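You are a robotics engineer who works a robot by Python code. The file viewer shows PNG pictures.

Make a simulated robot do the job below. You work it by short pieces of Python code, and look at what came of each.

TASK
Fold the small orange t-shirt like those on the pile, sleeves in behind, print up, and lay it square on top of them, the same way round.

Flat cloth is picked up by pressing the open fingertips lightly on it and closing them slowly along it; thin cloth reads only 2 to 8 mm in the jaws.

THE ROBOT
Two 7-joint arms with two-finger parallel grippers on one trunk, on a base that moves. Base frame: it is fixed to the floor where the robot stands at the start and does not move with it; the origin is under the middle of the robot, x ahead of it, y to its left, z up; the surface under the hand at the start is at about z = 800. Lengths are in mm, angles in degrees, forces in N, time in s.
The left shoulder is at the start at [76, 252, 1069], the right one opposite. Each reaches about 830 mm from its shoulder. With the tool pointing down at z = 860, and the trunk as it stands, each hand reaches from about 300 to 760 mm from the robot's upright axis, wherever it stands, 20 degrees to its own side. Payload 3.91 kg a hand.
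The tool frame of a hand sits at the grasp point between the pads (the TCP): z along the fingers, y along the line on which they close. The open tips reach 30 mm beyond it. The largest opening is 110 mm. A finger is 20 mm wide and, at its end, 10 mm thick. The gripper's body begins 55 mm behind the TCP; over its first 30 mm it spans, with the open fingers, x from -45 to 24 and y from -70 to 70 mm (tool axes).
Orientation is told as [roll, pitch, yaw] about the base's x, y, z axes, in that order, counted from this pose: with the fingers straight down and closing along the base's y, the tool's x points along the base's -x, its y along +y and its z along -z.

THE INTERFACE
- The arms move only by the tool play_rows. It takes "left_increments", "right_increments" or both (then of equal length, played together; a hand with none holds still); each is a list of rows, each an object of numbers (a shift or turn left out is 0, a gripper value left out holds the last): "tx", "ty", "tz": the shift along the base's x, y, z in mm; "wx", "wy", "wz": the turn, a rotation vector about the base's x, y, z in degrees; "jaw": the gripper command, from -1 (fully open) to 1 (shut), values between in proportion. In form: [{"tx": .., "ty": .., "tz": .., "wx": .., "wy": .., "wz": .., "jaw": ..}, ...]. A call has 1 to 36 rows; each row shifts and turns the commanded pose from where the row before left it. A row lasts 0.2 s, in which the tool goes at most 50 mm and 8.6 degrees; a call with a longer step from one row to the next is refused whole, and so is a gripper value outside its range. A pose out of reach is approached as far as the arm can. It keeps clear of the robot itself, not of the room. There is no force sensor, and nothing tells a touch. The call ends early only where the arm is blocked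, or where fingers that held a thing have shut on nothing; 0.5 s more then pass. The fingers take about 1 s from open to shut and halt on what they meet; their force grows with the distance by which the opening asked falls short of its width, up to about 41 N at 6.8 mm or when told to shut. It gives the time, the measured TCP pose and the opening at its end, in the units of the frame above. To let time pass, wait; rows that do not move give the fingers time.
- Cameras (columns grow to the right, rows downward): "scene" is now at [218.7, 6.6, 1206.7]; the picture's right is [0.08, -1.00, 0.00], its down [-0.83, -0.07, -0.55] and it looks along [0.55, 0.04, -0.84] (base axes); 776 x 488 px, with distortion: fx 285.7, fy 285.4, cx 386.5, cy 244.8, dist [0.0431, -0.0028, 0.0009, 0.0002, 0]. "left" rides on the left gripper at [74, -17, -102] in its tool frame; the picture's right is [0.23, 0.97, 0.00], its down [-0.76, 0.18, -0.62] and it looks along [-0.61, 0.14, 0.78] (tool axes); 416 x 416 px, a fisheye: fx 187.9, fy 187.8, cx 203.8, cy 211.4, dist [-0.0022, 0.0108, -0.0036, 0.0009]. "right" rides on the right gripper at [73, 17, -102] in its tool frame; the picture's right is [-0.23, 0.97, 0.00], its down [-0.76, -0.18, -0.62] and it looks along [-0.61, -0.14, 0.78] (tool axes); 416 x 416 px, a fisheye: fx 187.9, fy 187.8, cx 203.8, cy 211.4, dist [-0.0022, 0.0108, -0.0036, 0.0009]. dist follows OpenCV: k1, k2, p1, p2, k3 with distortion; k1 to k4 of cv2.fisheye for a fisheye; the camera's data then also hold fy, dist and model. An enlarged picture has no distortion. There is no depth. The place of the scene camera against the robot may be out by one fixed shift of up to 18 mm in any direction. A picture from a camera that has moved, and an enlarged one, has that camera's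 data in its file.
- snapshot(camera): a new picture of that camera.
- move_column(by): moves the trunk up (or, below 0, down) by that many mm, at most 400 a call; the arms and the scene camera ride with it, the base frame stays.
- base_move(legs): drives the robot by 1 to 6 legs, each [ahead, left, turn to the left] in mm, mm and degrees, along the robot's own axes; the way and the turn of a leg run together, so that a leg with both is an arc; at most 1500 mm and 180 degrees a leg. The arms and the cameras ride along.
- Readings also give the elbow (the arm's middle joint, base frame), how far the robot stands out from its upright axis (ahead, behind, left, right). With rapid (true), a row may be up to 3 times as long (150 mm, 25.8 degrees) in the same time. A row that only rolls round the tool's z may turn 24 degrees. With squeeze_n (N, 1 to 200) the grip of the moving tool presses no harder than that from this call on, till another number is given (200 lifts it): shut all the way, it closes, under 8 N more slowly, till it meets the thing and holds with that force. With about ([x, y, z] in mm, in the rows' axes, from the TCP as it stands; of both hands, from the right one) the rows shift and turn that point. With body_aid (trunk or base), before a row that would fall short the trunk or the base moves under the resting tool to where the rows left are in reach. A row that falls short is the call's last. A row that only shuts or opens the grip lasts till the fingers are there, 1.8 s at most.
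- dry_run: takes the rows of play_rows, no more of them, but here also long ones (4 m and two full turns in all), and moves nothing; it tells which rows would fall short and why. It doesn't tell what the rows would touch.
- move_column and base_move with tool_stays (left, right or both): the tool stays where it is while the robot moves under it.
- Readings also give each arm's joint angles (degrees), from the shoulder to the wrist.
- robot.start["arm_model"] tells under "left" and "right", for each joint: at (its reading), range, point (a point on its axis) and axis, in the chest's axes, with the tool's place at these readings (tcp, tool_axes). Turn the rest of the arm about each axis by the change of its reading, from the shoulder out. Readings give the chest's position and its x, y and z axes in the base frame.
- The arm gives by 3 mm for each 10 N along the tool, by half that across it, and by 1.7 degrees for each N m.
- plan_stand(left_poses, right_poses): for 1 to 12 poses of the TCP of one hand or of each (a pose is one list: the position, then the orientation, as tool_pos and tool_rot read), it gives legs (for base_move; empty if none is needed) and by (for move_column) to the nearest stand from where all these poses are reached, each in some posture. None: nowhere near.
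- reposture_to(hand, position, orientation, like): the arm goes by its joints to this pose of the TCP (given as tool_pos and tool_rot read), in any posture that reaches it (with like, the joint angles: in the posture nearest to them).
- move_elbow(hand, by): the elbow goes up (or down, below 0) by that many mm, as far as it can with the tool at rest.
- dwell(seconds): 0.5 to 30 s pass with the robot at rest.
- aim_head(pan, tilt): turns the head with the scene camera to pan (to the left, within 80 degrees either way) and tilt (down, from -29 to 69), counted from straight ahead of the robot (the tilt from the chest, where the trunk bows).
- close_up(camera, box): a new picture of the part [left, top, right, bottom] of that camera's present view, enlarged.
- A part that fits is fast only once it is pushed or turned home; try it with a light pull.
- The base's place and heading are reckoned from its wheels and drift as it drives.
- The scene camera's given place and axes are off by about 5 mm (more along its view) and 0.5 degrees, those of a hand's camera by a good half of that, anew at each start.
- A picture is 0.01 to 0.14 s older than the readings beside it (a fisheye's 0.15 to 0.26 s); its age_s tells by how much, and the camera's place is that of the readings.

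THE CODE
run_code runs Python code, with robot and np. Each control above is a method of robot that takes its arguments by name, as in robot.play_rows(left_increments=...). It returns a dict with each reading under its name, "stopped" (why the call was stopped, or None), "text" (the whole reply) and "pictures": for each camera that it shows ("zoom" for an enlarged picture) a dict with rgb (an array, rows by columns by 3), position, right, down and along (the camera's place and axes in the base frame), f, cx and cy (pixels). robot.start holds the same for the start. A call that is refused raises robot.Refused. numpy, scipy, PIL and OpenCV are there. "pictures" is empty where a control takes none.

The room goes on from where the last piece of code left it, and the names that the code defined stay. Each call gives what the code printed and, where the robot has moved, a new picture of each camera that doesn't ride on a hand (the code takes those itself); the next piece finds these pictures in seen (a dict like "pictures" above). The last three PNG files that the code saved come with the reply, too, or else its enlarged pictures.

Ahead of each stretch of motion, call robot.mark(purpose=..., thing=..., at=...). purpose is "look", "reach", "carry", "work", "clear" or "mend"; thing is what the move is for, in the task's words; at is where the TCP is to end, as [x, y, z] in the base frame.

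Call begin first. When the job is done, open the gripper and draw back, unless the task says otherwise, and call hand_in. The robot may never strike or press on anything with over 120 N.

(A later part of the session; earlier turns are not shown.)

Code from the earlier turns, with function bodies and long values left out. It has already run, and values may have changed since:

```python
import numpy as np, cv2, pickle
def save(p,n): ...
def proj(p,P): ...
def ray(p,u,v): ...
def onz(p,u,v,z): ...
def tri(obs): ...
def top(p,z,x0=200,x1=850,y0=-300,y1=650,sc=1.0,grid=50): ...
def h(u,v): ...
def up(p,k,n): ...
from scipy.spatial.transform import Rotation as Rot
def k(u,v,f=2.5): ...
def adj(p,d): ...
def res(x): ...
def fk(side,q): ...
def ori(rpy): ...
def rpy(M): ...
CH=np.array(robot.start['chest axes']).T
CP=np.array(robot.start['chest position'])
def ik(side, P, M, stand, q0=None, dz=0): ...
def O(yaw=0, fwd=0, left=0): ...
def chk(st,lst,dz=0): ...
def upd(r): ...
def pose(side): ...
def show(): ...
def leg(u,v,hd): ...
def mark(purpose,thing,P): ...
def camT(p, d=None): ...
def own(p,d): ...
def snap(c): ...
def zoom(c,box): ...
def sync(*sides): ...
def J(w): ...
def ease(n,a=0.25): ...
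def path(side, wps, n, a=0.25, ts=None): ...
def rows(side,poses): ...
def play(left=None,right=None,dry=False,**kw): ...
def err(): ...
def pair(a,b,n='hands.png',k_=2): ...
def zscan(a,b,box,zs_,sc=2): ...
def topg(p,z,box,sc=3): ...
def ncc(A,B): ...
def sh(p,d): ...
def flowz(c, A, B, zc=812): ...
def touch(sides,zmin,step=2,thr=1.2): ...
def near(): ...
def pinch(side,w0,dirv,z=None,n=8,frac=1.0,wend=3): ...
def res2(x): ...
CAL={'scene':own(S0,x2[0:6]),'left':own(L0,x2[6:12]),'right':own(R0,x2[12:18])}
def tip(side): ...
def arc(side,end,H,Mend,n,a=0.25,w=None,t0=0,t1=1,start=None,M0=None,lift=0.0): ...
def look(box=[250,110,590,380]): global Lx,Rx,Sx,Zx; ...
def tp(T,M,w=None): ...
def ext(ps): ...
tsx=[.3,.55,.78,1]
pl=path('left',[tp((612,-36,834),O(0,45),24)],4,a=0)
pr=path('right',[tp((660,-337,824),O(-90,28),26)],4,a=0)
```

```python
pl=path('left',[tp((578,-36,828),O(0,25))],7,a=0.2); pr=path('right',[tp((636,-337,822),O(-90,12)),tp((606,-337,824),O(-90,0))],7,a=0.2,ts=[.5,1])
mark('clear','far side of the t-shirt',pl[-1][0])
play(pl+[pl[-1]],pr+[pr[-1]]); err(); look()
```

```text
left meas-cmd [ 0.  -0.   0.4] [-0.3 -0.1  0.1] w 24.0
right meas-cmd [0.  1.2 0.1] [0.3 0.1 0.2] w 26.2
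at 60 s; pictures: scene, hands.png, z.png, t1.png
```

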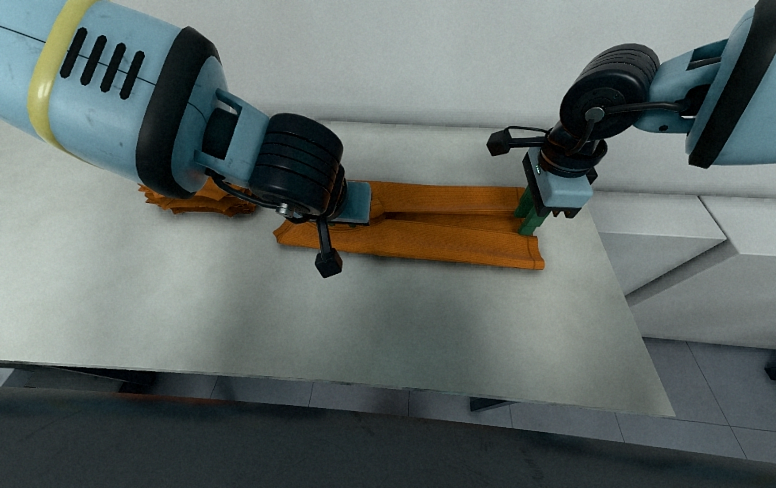

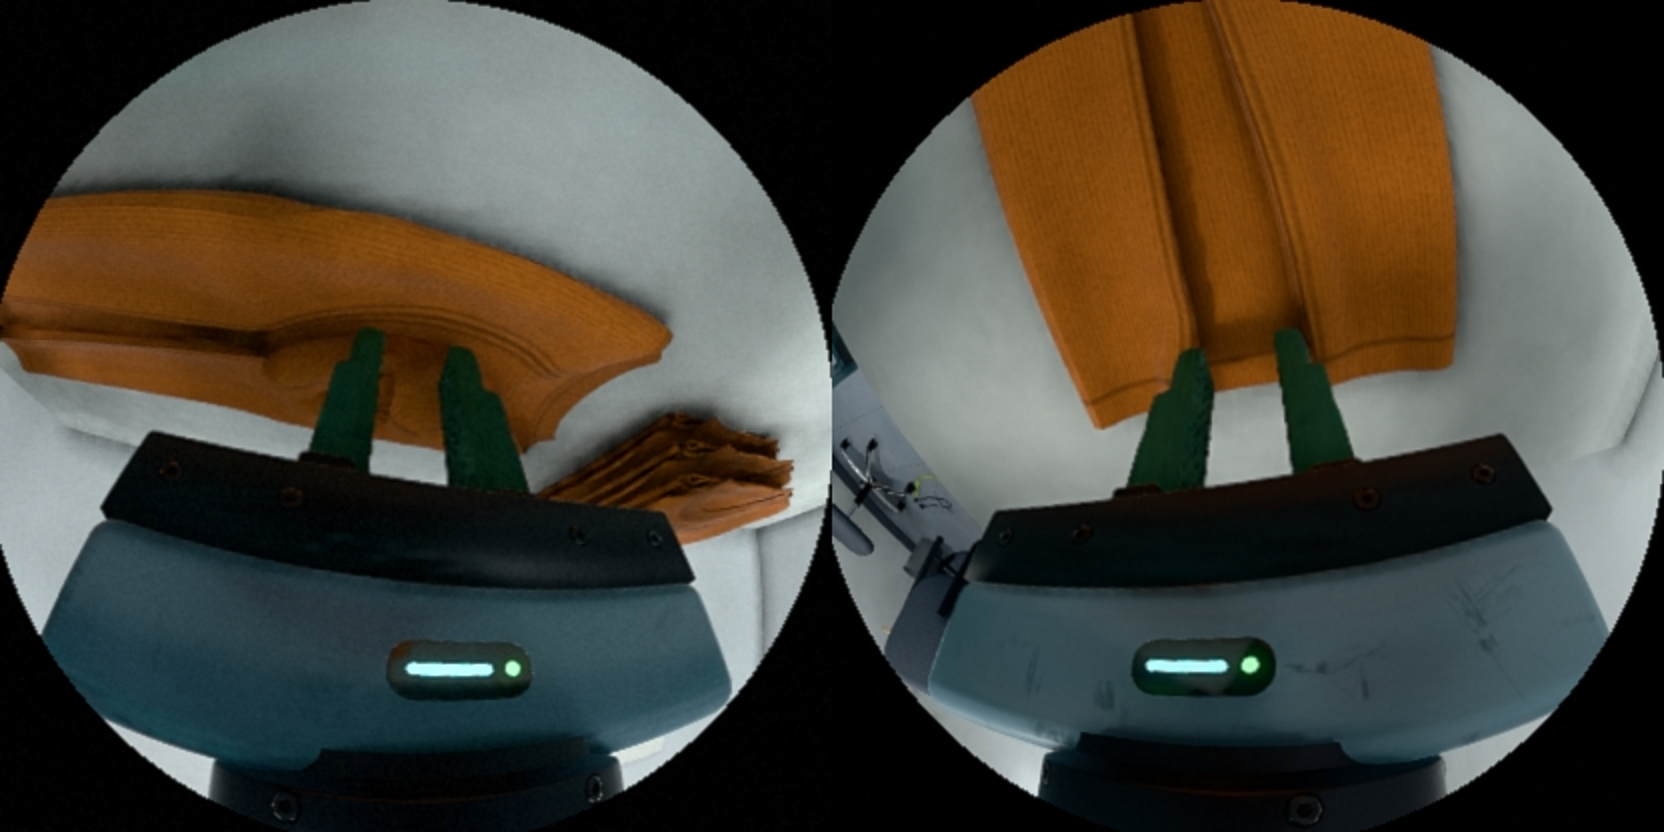

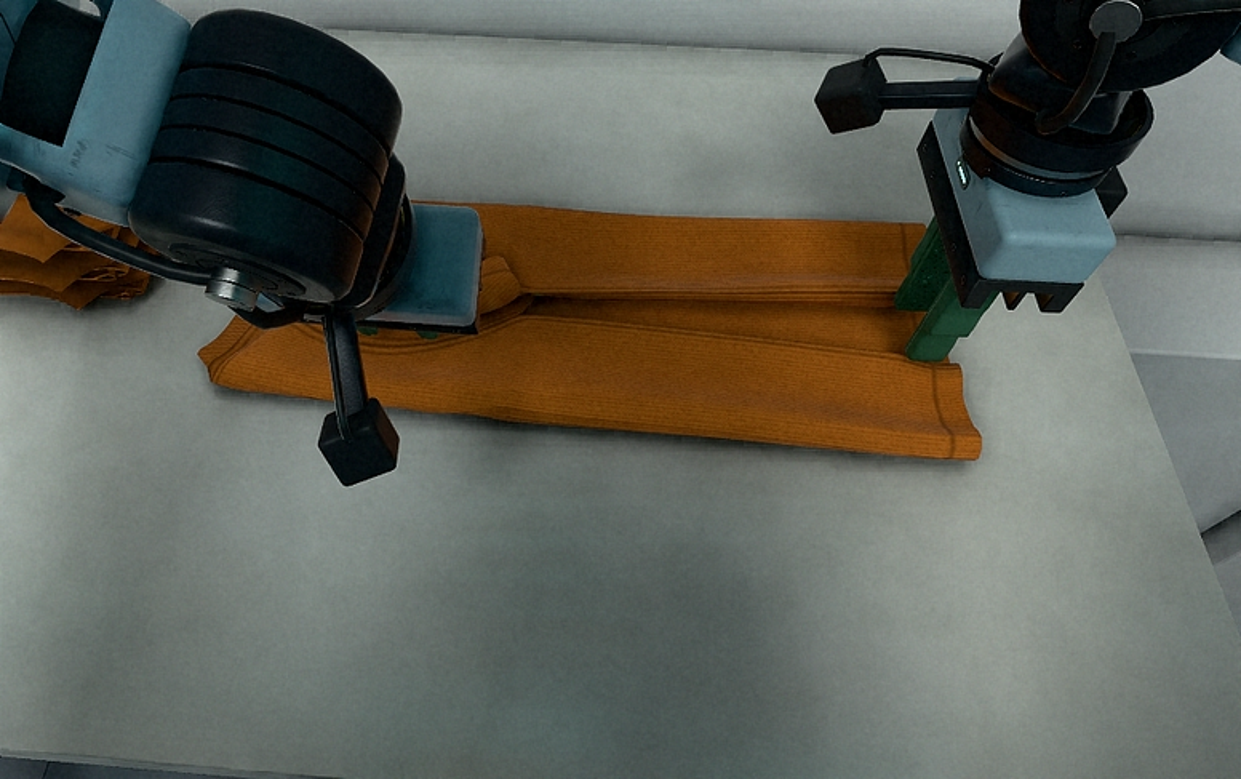

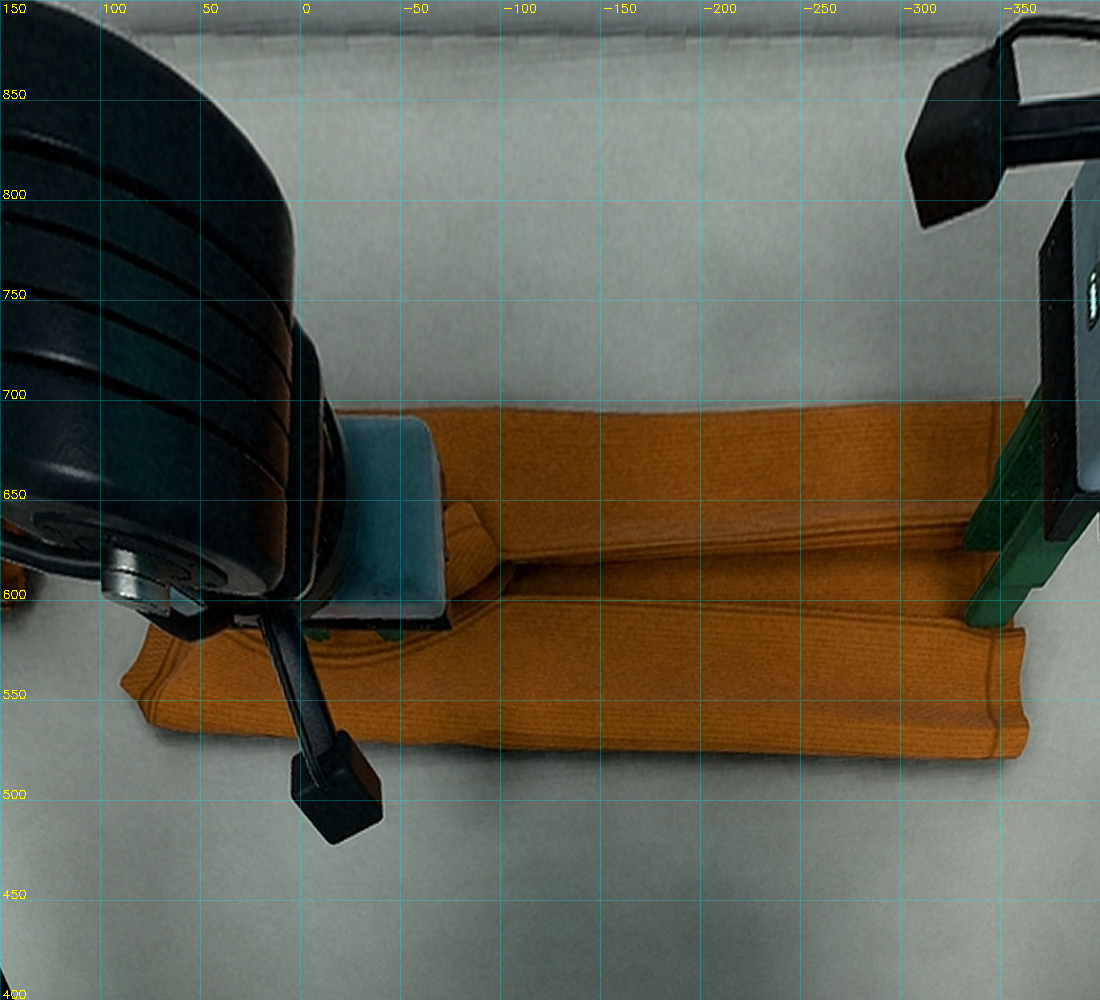

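```python
def Rz_(a): return Rot.from_euler('z',a,degrees=True).as_matrix()
def two(c,rot=0,tilt=0,sp=120,al=35,be=8,w=None,dzl=0,dzr=0):
    # c: middle between the fingertips; rot 0: left hand near, right far; tilt>0: fingers point to +v (at rot 0)
    Q=Rz_(rot); ML=Q@O(180,al,tilt); MR=Q@O(0,-be,tilt); c=np.array(c,float)
    return tp(c+Q@[-sp/2,0,dzl],ML,w),tp(c+Q@[sp/2,0,dzr],MR,w)
def joints(side,q,st):
    p,M,pts=fk(side,q); X=np.vstack([pts,p])@CH.T+CP; return X@Rz_(st[2]).T+[st[0],st[1],0]
def segd(a,b,c,d):
    t=np.linspace(0,1,12)[:,None]; A=a+(b-a)*t; B=c+(d-c)*t; return np.linalg.norm(A[:,None]-B[None],axis=2).min()
KEY={'H1':((608,-331,810),0,0),'H2':((608,-130,965),0,-10),'H3':((608,25,840),0,-22),'H4':((608,85,845),0,0),
     'F1':((608,-125,815),0,30),'F2':((608,40,1040),0,15),'F3':((520,120,1040),-45,12),'F4':((545,222,1040),-90,10),'P2':((772,222,890),-90,-5),'P3':((810,222,900),-90,0)}
def trystand(st,keys,**k_):
    print('stand',st); q={'left':[125,20,-105,80,-80,80,60],'right':[125,20,-105,80,-80,80,-100]}
    for n in keys:
        a,b=two(*KEY[n],**k_); ql,el=ik('left',a[0],a[1],st,q['left']); qr,er=ik('right',b[0],b[1],st,q['right'])
        JL,JR=joints('left',ql,st),joints('right',qr,st)
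        d=min(segd(JL[i],JL[j],JR[m],JR[n_]) for i,j in((1,3),(3,5),(5,6)) for m,n_ in((1,3),(3,5),(5,6)))
        print('  ',n,np.round(ql).astype(int),round(el),np.round(qr).astype(int),round(er),'gap',round(d))
trystand((76.6,-143.8,0),['H1','H2','H3','H4','F1'])
trystand((150,-100,10),['H1','H2','H3','H4','F1','F2'])
trystand((160,50,0),['H2','H3','H4','F1','F2','F3','F4','P2','P3'])
up(zoom('left',[110,120,320,250]),2.2,'t2.png')
```

```text
stand (76.6, -143.8, 0)
   H1 [ 122  -20 -104   82 -122   85  108] 0 [ 125   27 -103   73  -78   85 -136] 0 gap 183
   H2 [ 138   22  -91  125 -111   85  108] 0 [ 136  -15  -99   29  -74  108 -136] 0 gap 152
   H3 [ 113   62  -95  140 -137   62   96] 0 [ 120  -20  -90   42  -96   94 -118] 93 gap 197
   H4 [ 124   60 -103  141 -133   79   87] 0 [ 121  -20  -90   40  -85   78 -120] 79 gap 200
   F1 [ 133   -5 -116  106 -111   99  103] 0 [ 114   15  -88   65  -70   70 -138] 0 gap 213
stand (150, -100, 10)
   H1 [  95  -20  -90   95 -151   92   94] 71 [ 130   59 -107  106  -82   83 -124] 0 gap 209
   H2 [ 139    2  -88  122 -110   88  116] 0 [ 141   22  -98   87  -67  102 -105] 0 gap 236
   H3 [ 120   39 -102  141 -139   68  109] 11 [ 126  -16 -106   43  -76  105 -111] 0 gap 212
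   H4 [ 132   35 -110  141 -129   81  103] 12 [ 125  -10  -99   52  -74   88 -109] 0 gap 226
   F1 [ 121  -20 -106  101 -119  112  100] 3 [ 117   46  -94  103  -74   60 -122] 0 gap 207
   F2 [157  21 -91 130 -90  96  91] 0 [ 140    7  -86   68  -63   91 -107] 0 gap 239
stand (160, 50, 0)
   H2 [ 144  -15  -90  103 -106   88  122] 0 [ 142   30  -99   92  -71  103 -119] 0 gap 179
   H3 [ 110   17  -95  138 -145   94  125] 0 [ 130   -1 -107   71  -77  100 -109] 0 gap 231
   H4 [ 124   14 -101  137 -125  101  123] 0 [ 127    4  -99   75  -75   86 -110] 0 gap 239
   F1 [ 109  -20  -96   92 -130  112   94] 64 [ 115   50  -92   97  -67   68 -142] 0 gap 207
   F2 [162   2 -92 117 -82  98 105] 0 [ 140   17  -85   80  -61   93 -114] 0 gap 228
   F3 [167  43 -87 141 -70  76  52] 46 [151  19 -89 107 -63  77 -47] 0 gap 197
   F4 [138  79 -76 129 -55  76 -38] 0 [162   1 -96  97 -60  73   3] 0 gap 239
   P2 [115  43 -77  69 -64  85 -64] 0 [126 -20 -90  23 -78  90 -47] 7 gap 244
   P3 [117  39 -77  60 -66  84 -69] 0 [127 -20 -90  21 -81  85 -49] 18 gap 252
at 60 s; pictures: t2.png
```

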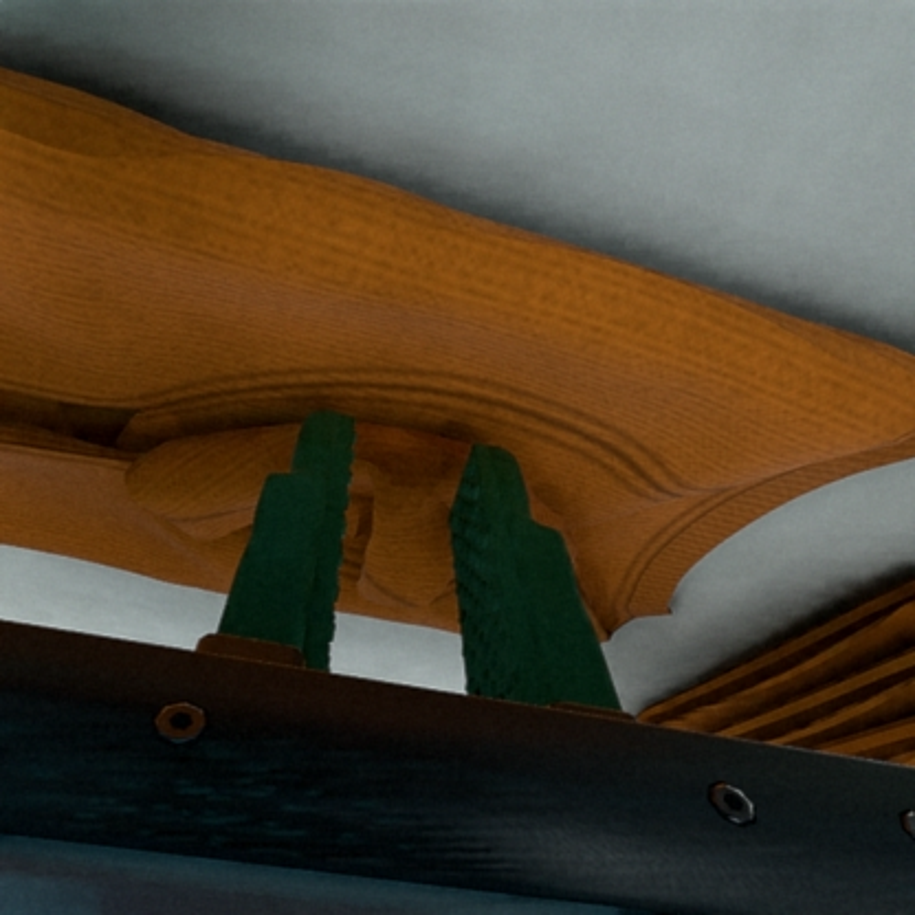

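```python
pl=path('left',[tp((585,-36,862),O(0,20)),tp((650,-36,880),O(0,8)),tp((700,-36,868),O(0,0),12)],15)
pr=path('right',[tp((612,-337,858),O(-70,0)),tp((668,-334,868),O(0,-8),40)],15,ts=[.25,1])
r=play(pl,pr,dry=True)
mark('mend','far sleeve of the t-shirt',pl[-1][0])
play(pl+[pl[-1]],pr+[pr[-1]]); err(); look()
```

```text
left_increments 15 max step 16.3 2.3
right_increments 15 max step 10.9 7.9
every row is in reach
left meas-cmd [0.3 0.7 0.4] [-0.1  0.1 -0.1] w 12.2
right meas-cmd [-0.1  0.4 -0. ] [-0.   0.   0.1] w 40.3
at 64 s; pictures: scene, hands.png, z.png, t1.png
```

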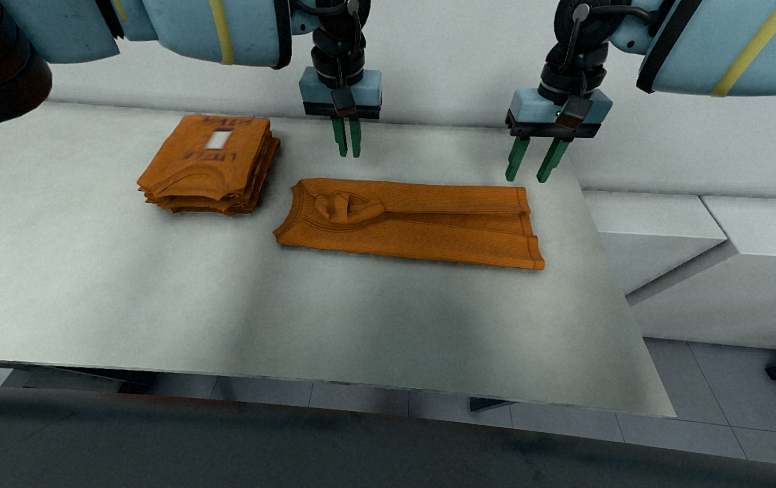

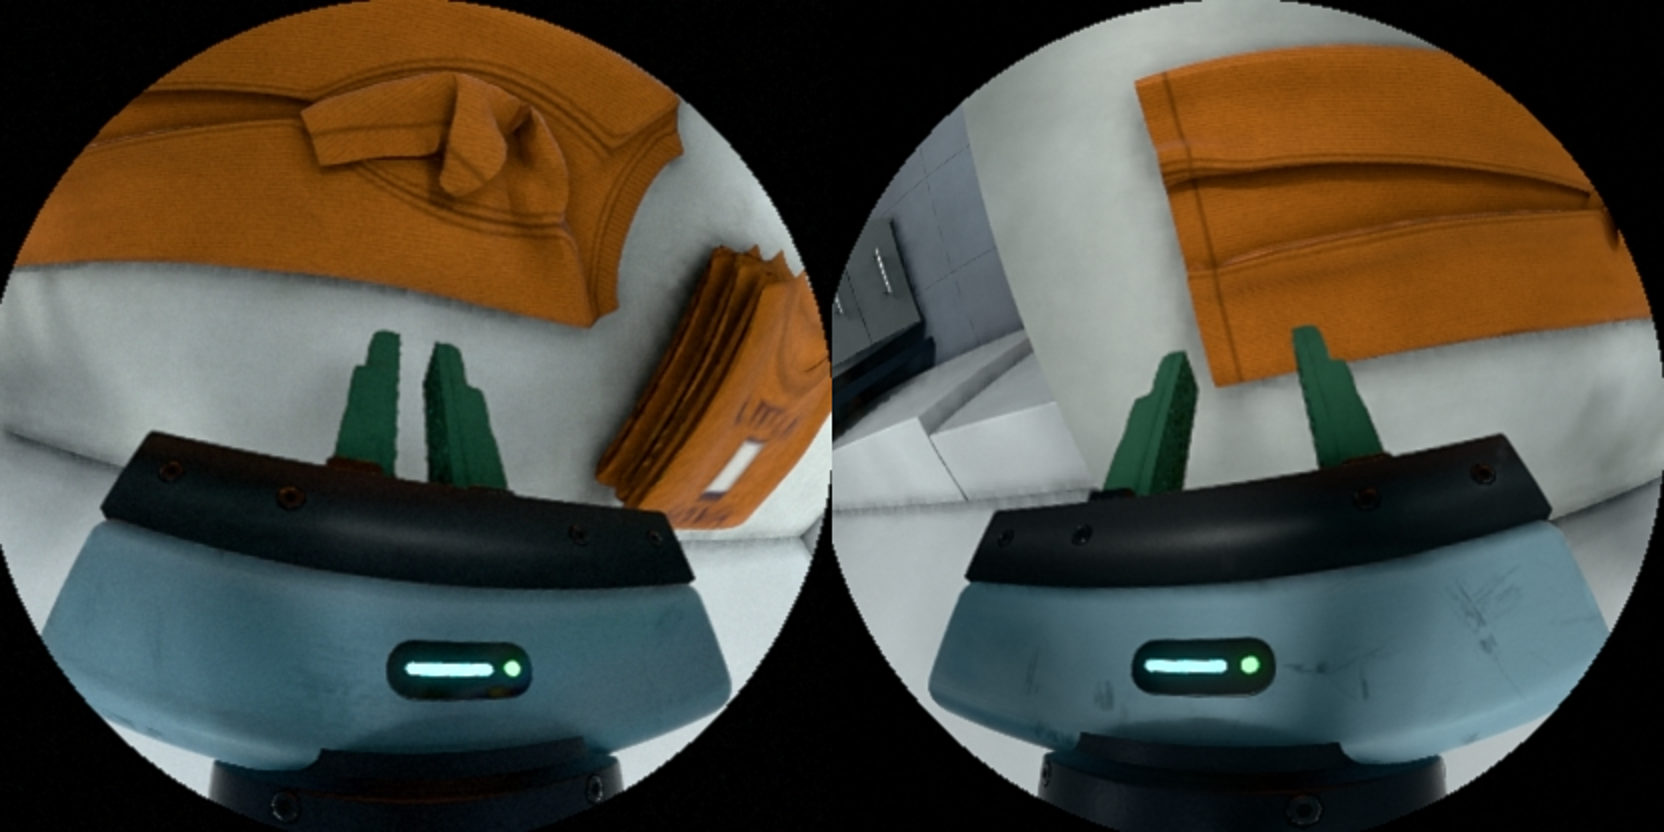

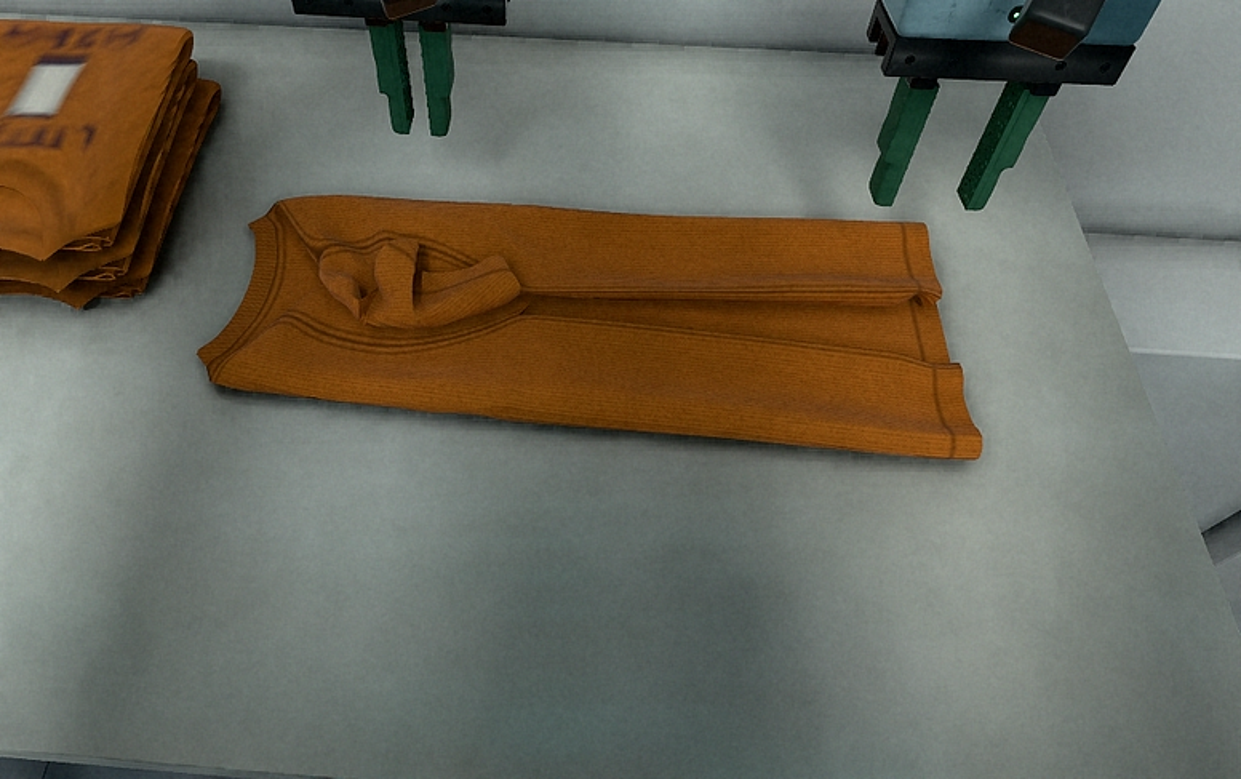

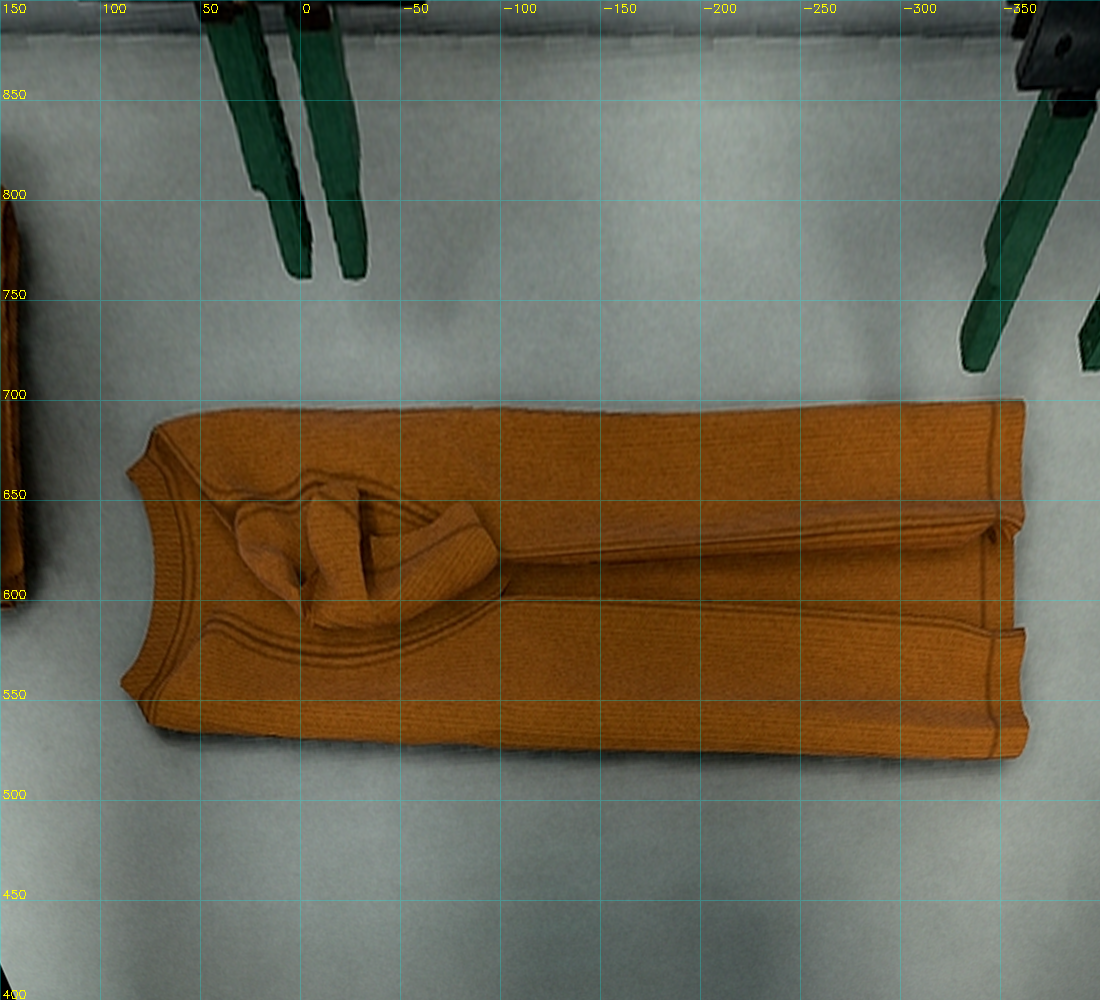

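```python
za=zoom('scene',[295,170,405,245]); up(za,1.5,'a.png')
zb=zoom('left',[140,15,310,135]); up(zb,2.5,'b.png')
def stereo(a,b,box,zr=(800,860),sc=2,win=15):
    zs_=np.arange(zr[0],zr[1],1.0); cs=[]
    def f(p,z):
        I=top(p,z,*box,sc=sc,grid=0).astype(np.float32); g=np.log(I[...,0]+10); return cv2.GaussianBlur(g,(0,0),1)-cv2.GaussianBlur(g,(0,0),6)
    for z in zs_:
        A,B=f(a,z),f(b,z); G=lambda I:cv2.GaussianBlur(I,(0,0),win/2)
        cs.append(G(A*B)/np.sqrt(G(A*A)*G(B*B)+1e-9))
    cs=np.array(cs); return zs_[cs.argmax(0)],cs.max(0)
Zm,Cm=stereo(camT(za,CAL['scene']),camT(zb,CAL['left']),(560,700,-120,60))
np.set_printoptions(linewidth=200,precision=0)
print('v',np.arange(60,-120,-10))
for i in range(0,280,20): print(700-i//2,np.where(Cm[i,::20]>0.55,Zm[i,::20]-800,-1).astype(int))
np.set_printoptions(precision=1)
```

```text
v [  60   50   40   30   20   10    0  -10  -20  -30  -40  -50  -60  -70  -80  -90 -100 -110]
700 [10 12 -1 12 12 11 11 10 10 10 11 10 11 12 13 13 12 10]
690 [-1 -1 -1 -1 14 13 13 -1 11 -1 12 -1 13 -1 14 -1 13 -1]
680 [-1 -1 49 49 49 49 50 50 51 52 53 54 55 55 56 56 57 58]
670 [24 -1 50 50 49 49 50 50 51 52 53 54 55 55 56 56 57 -1]
660 [-1 -1 23 -1 -1 -1 -1 27 26 -1 -1 -1 -1 -1 -1 -1 -1 -1]
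650 [20 -1 -1 24 17 18 -1 26 59 24 23 22 -1 -1 -1 -1 -1 -1]
640 [ 3 -1 21 -1 25 -1 -1 -1 -1 -1 22 20 10 -1 12 -1 -1 -1]
630 [ 1  5 22 23 24 23 -1 -1 -1 -1 -1  4 -1 10 12 13 18 -1]
620 [ 0  5 -1 19 22 22 -1 -1 40 40 39  4 -1 -1 30 22 23 20]
610 [ 1  6 -1 -1 -1 -1 19  1 -1 39 45 22 23 -1 30 23 -1 -1]
600 [12 14 -1 -1 -1 25 -1 -1 -1 38 39 22 -1 -1 20 21 11 -1]
590 [12 14  8 14 13 -1 30 30 -1 26 28 28 46 22  8 12 12 -1]
580 [11 11  9 15 12 11 11  5 -1 -1 22 21 21 11 11 12 -1 -1]
570 [-1 -1 -1 -1 13 12 12 11 11 11 11 11 11 11 59 -1 -1 -1]
at 64 s; pictures: a.png, b.png
```

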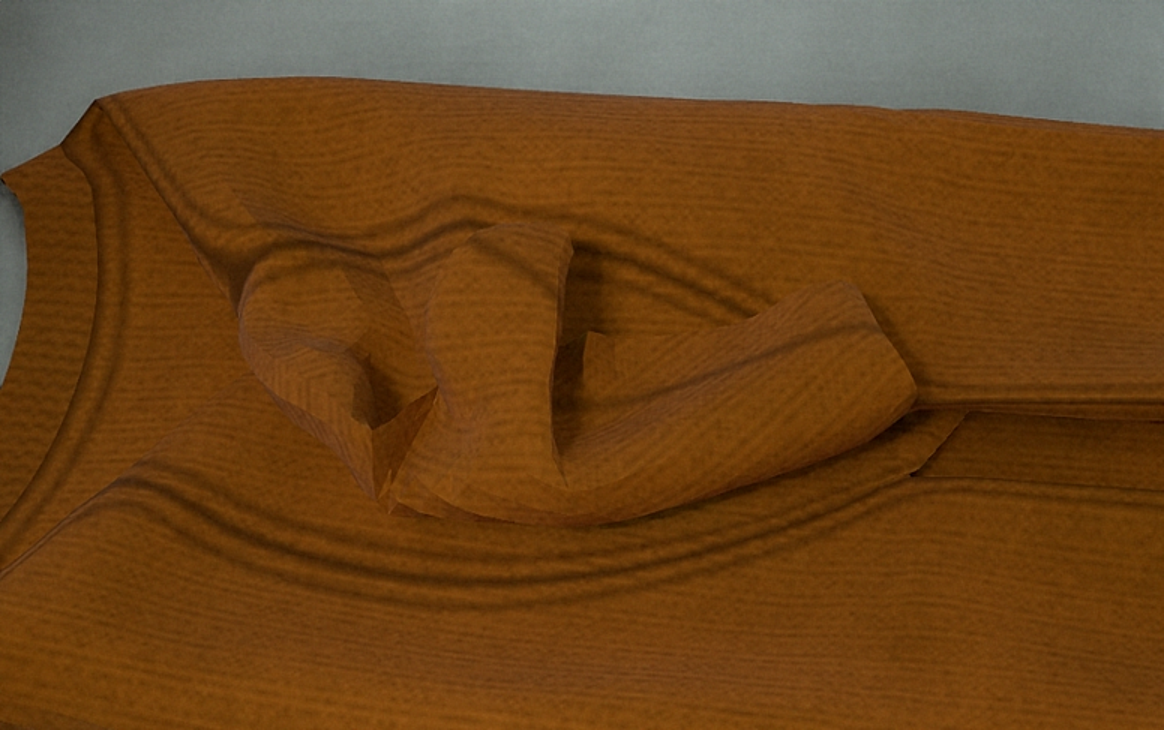

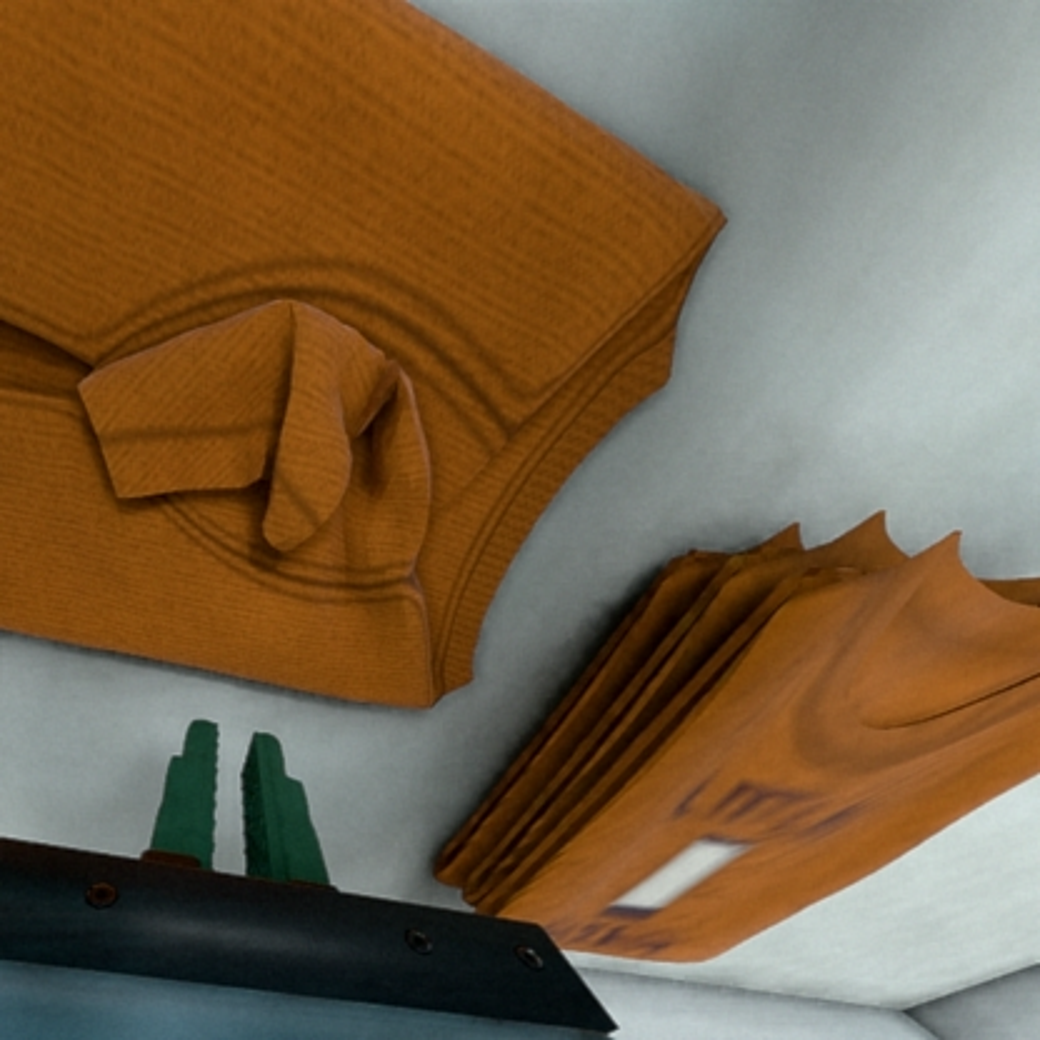

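```python
A_,B_=camT(za,CAL['scene']),camT(zb,CAL['left'])
print(tri([(A_,*k(572,240,1.5)),(B_,*k(266,535))]),tri([(A_,*k(850,280,1.5)),(B_,*k(118,497))]),tri([(A_,*k(565,485,1.5)),(B_,*k(294,310))]))
pl=path('left',[tp((675,-38,842),O(0,-12)),tp((648,-38,831),O(0,-20)),tp((585,-38,830),O(0,-20))],12,a=0.2,ts=[.3,.52,1])
r=play(pl,None,dry=True)
mark('mend','far sleeve of the t-shirt',pl[-1][0])
play(pl+[pl[-1]],None); err(); look()
```

```text
(array([632.3, -35. , 834.8]), [0.3, 0.3]) (array([633.2, -87. , 828. ]), [0.8, 0.8]) (array([581.3, -41.1, 827.9]), [0.1, 0.1])
left_increments 12 max step 13.8 4.0
every row is in reach
left meas-cmd [-0.1  0.4  0.4] [ 0.  -0.2  0.1] w 12.2
right meas-cmd [-0.   0.3 -0.1] [-0.  0. -0.] w 40.3
at 66 s; pictures: scene, hands.png, z.png, t1.png
```

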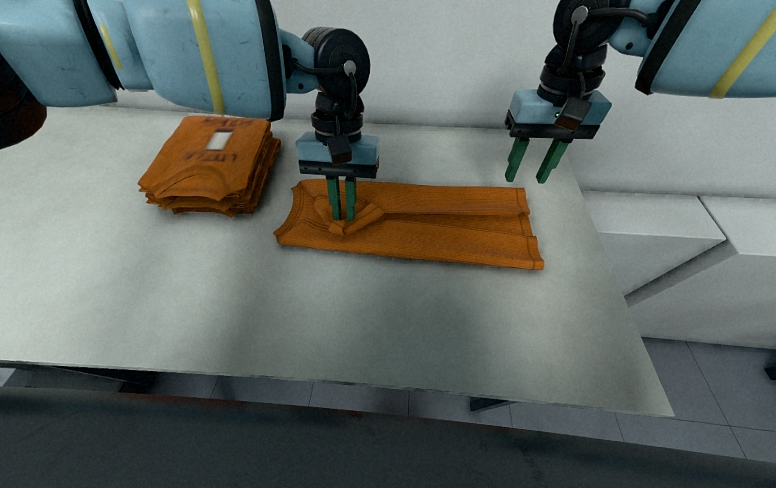

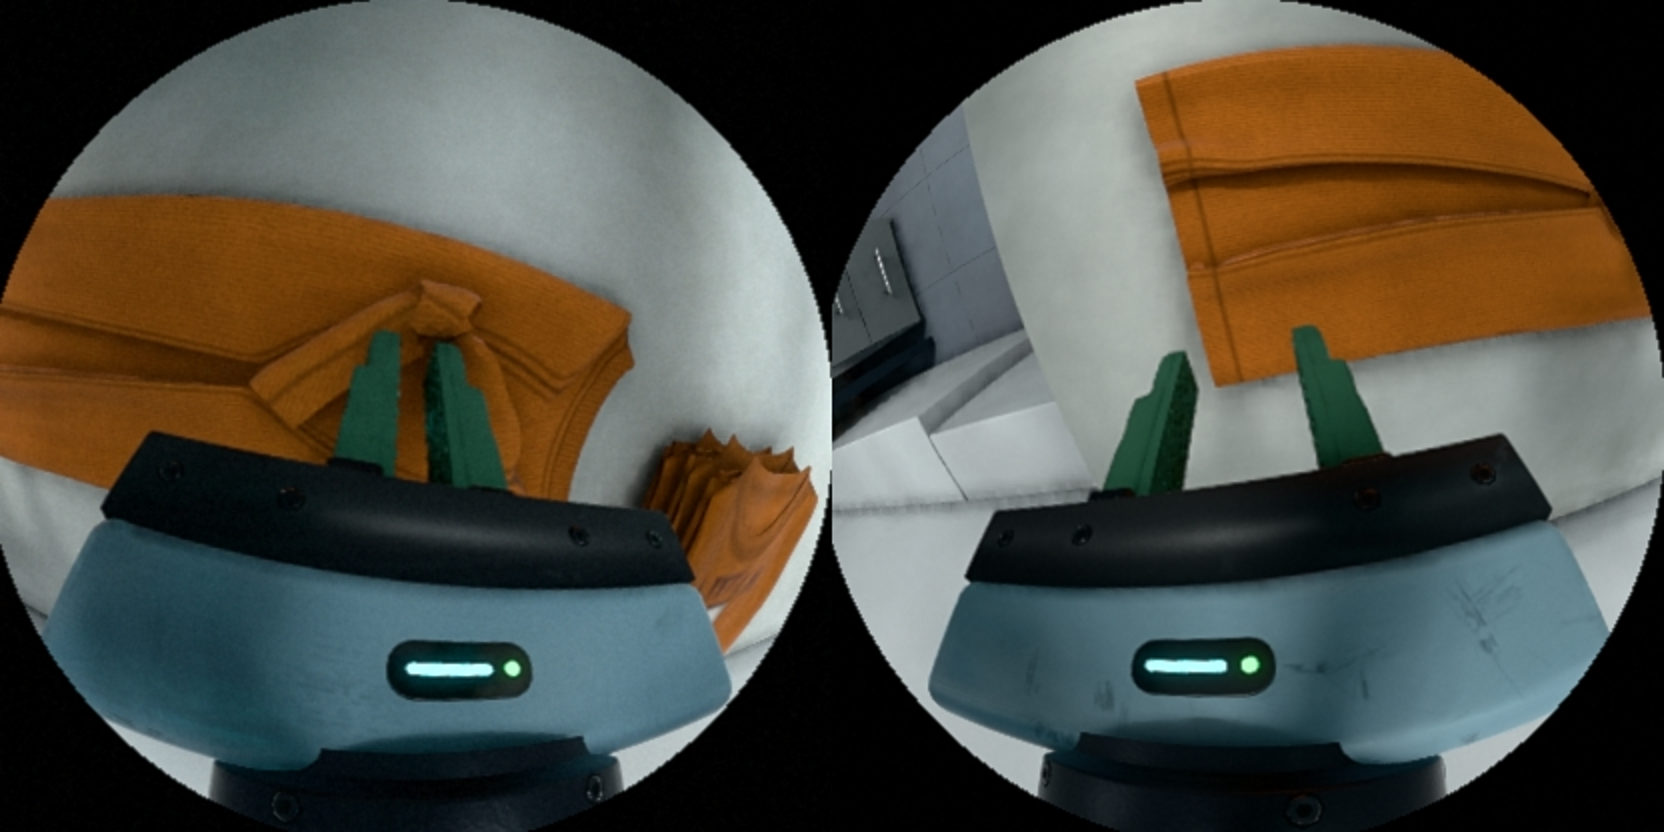

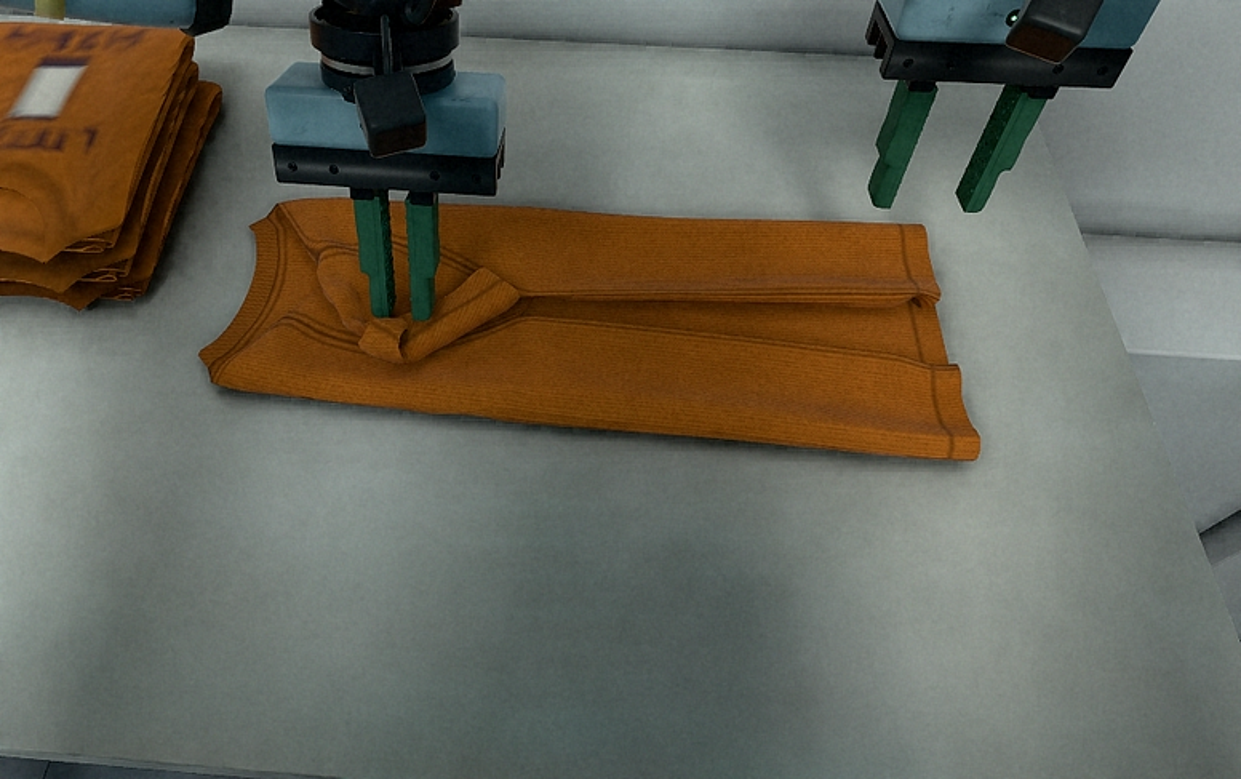

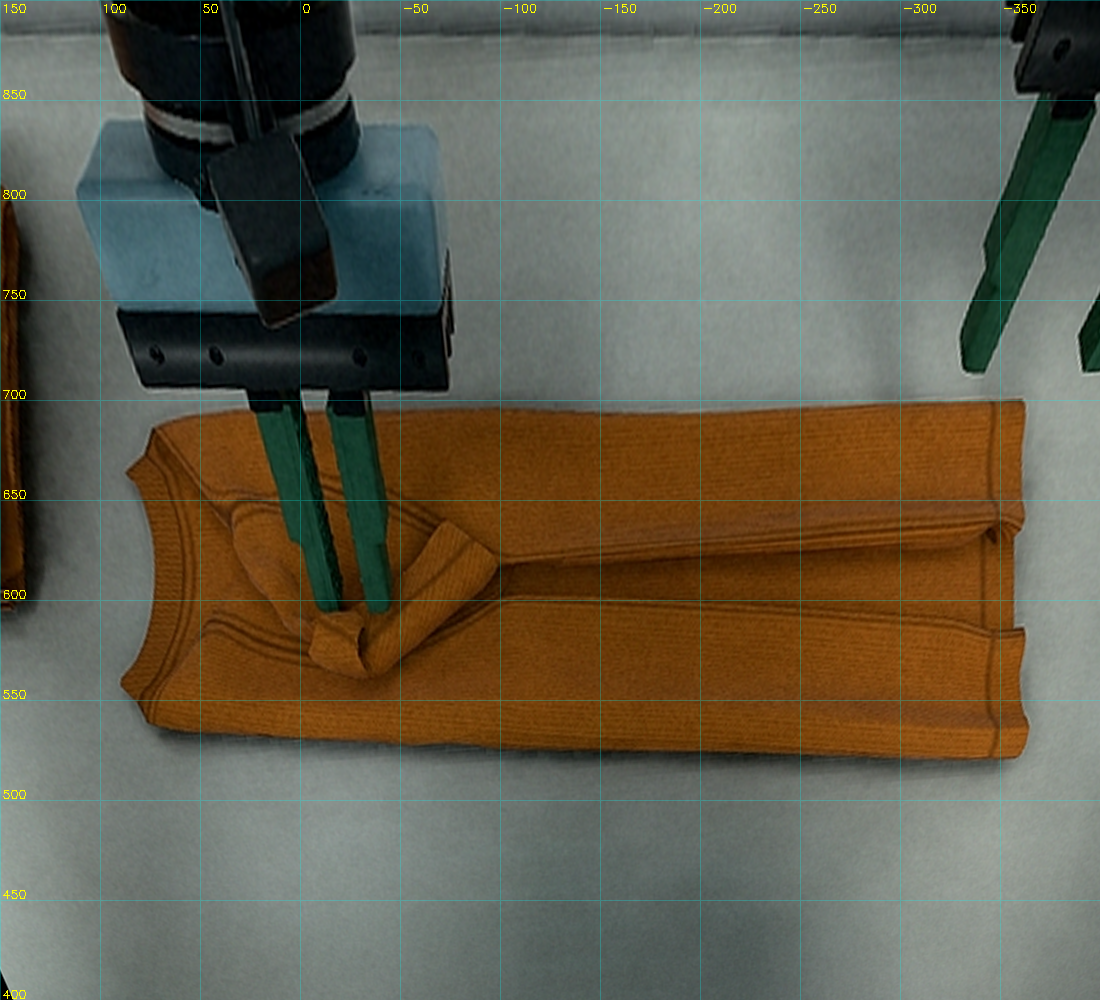

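```python
pl=path('left',[tp((555,-39,827),O(0,-18)),tp((528,-40,828),O(0,-12)),tp((505,-44,845),O(0,-4))],9,a=0.2)
mark('mend','far sleeve of the t-shirt',pl[-1][0])
play(pl+[pl[-1]],None); err(); look()
```

```text
left meas-cmd [0.3 0.9 0.6] [-0.1 -0.   0.1] w 12.2
right meas-cmd [-0.1  0.2 -0.3] [-0.  0. -0.] w 40.3
at 69 s; pictures: scene, hands.png, z.png, t1.png
```

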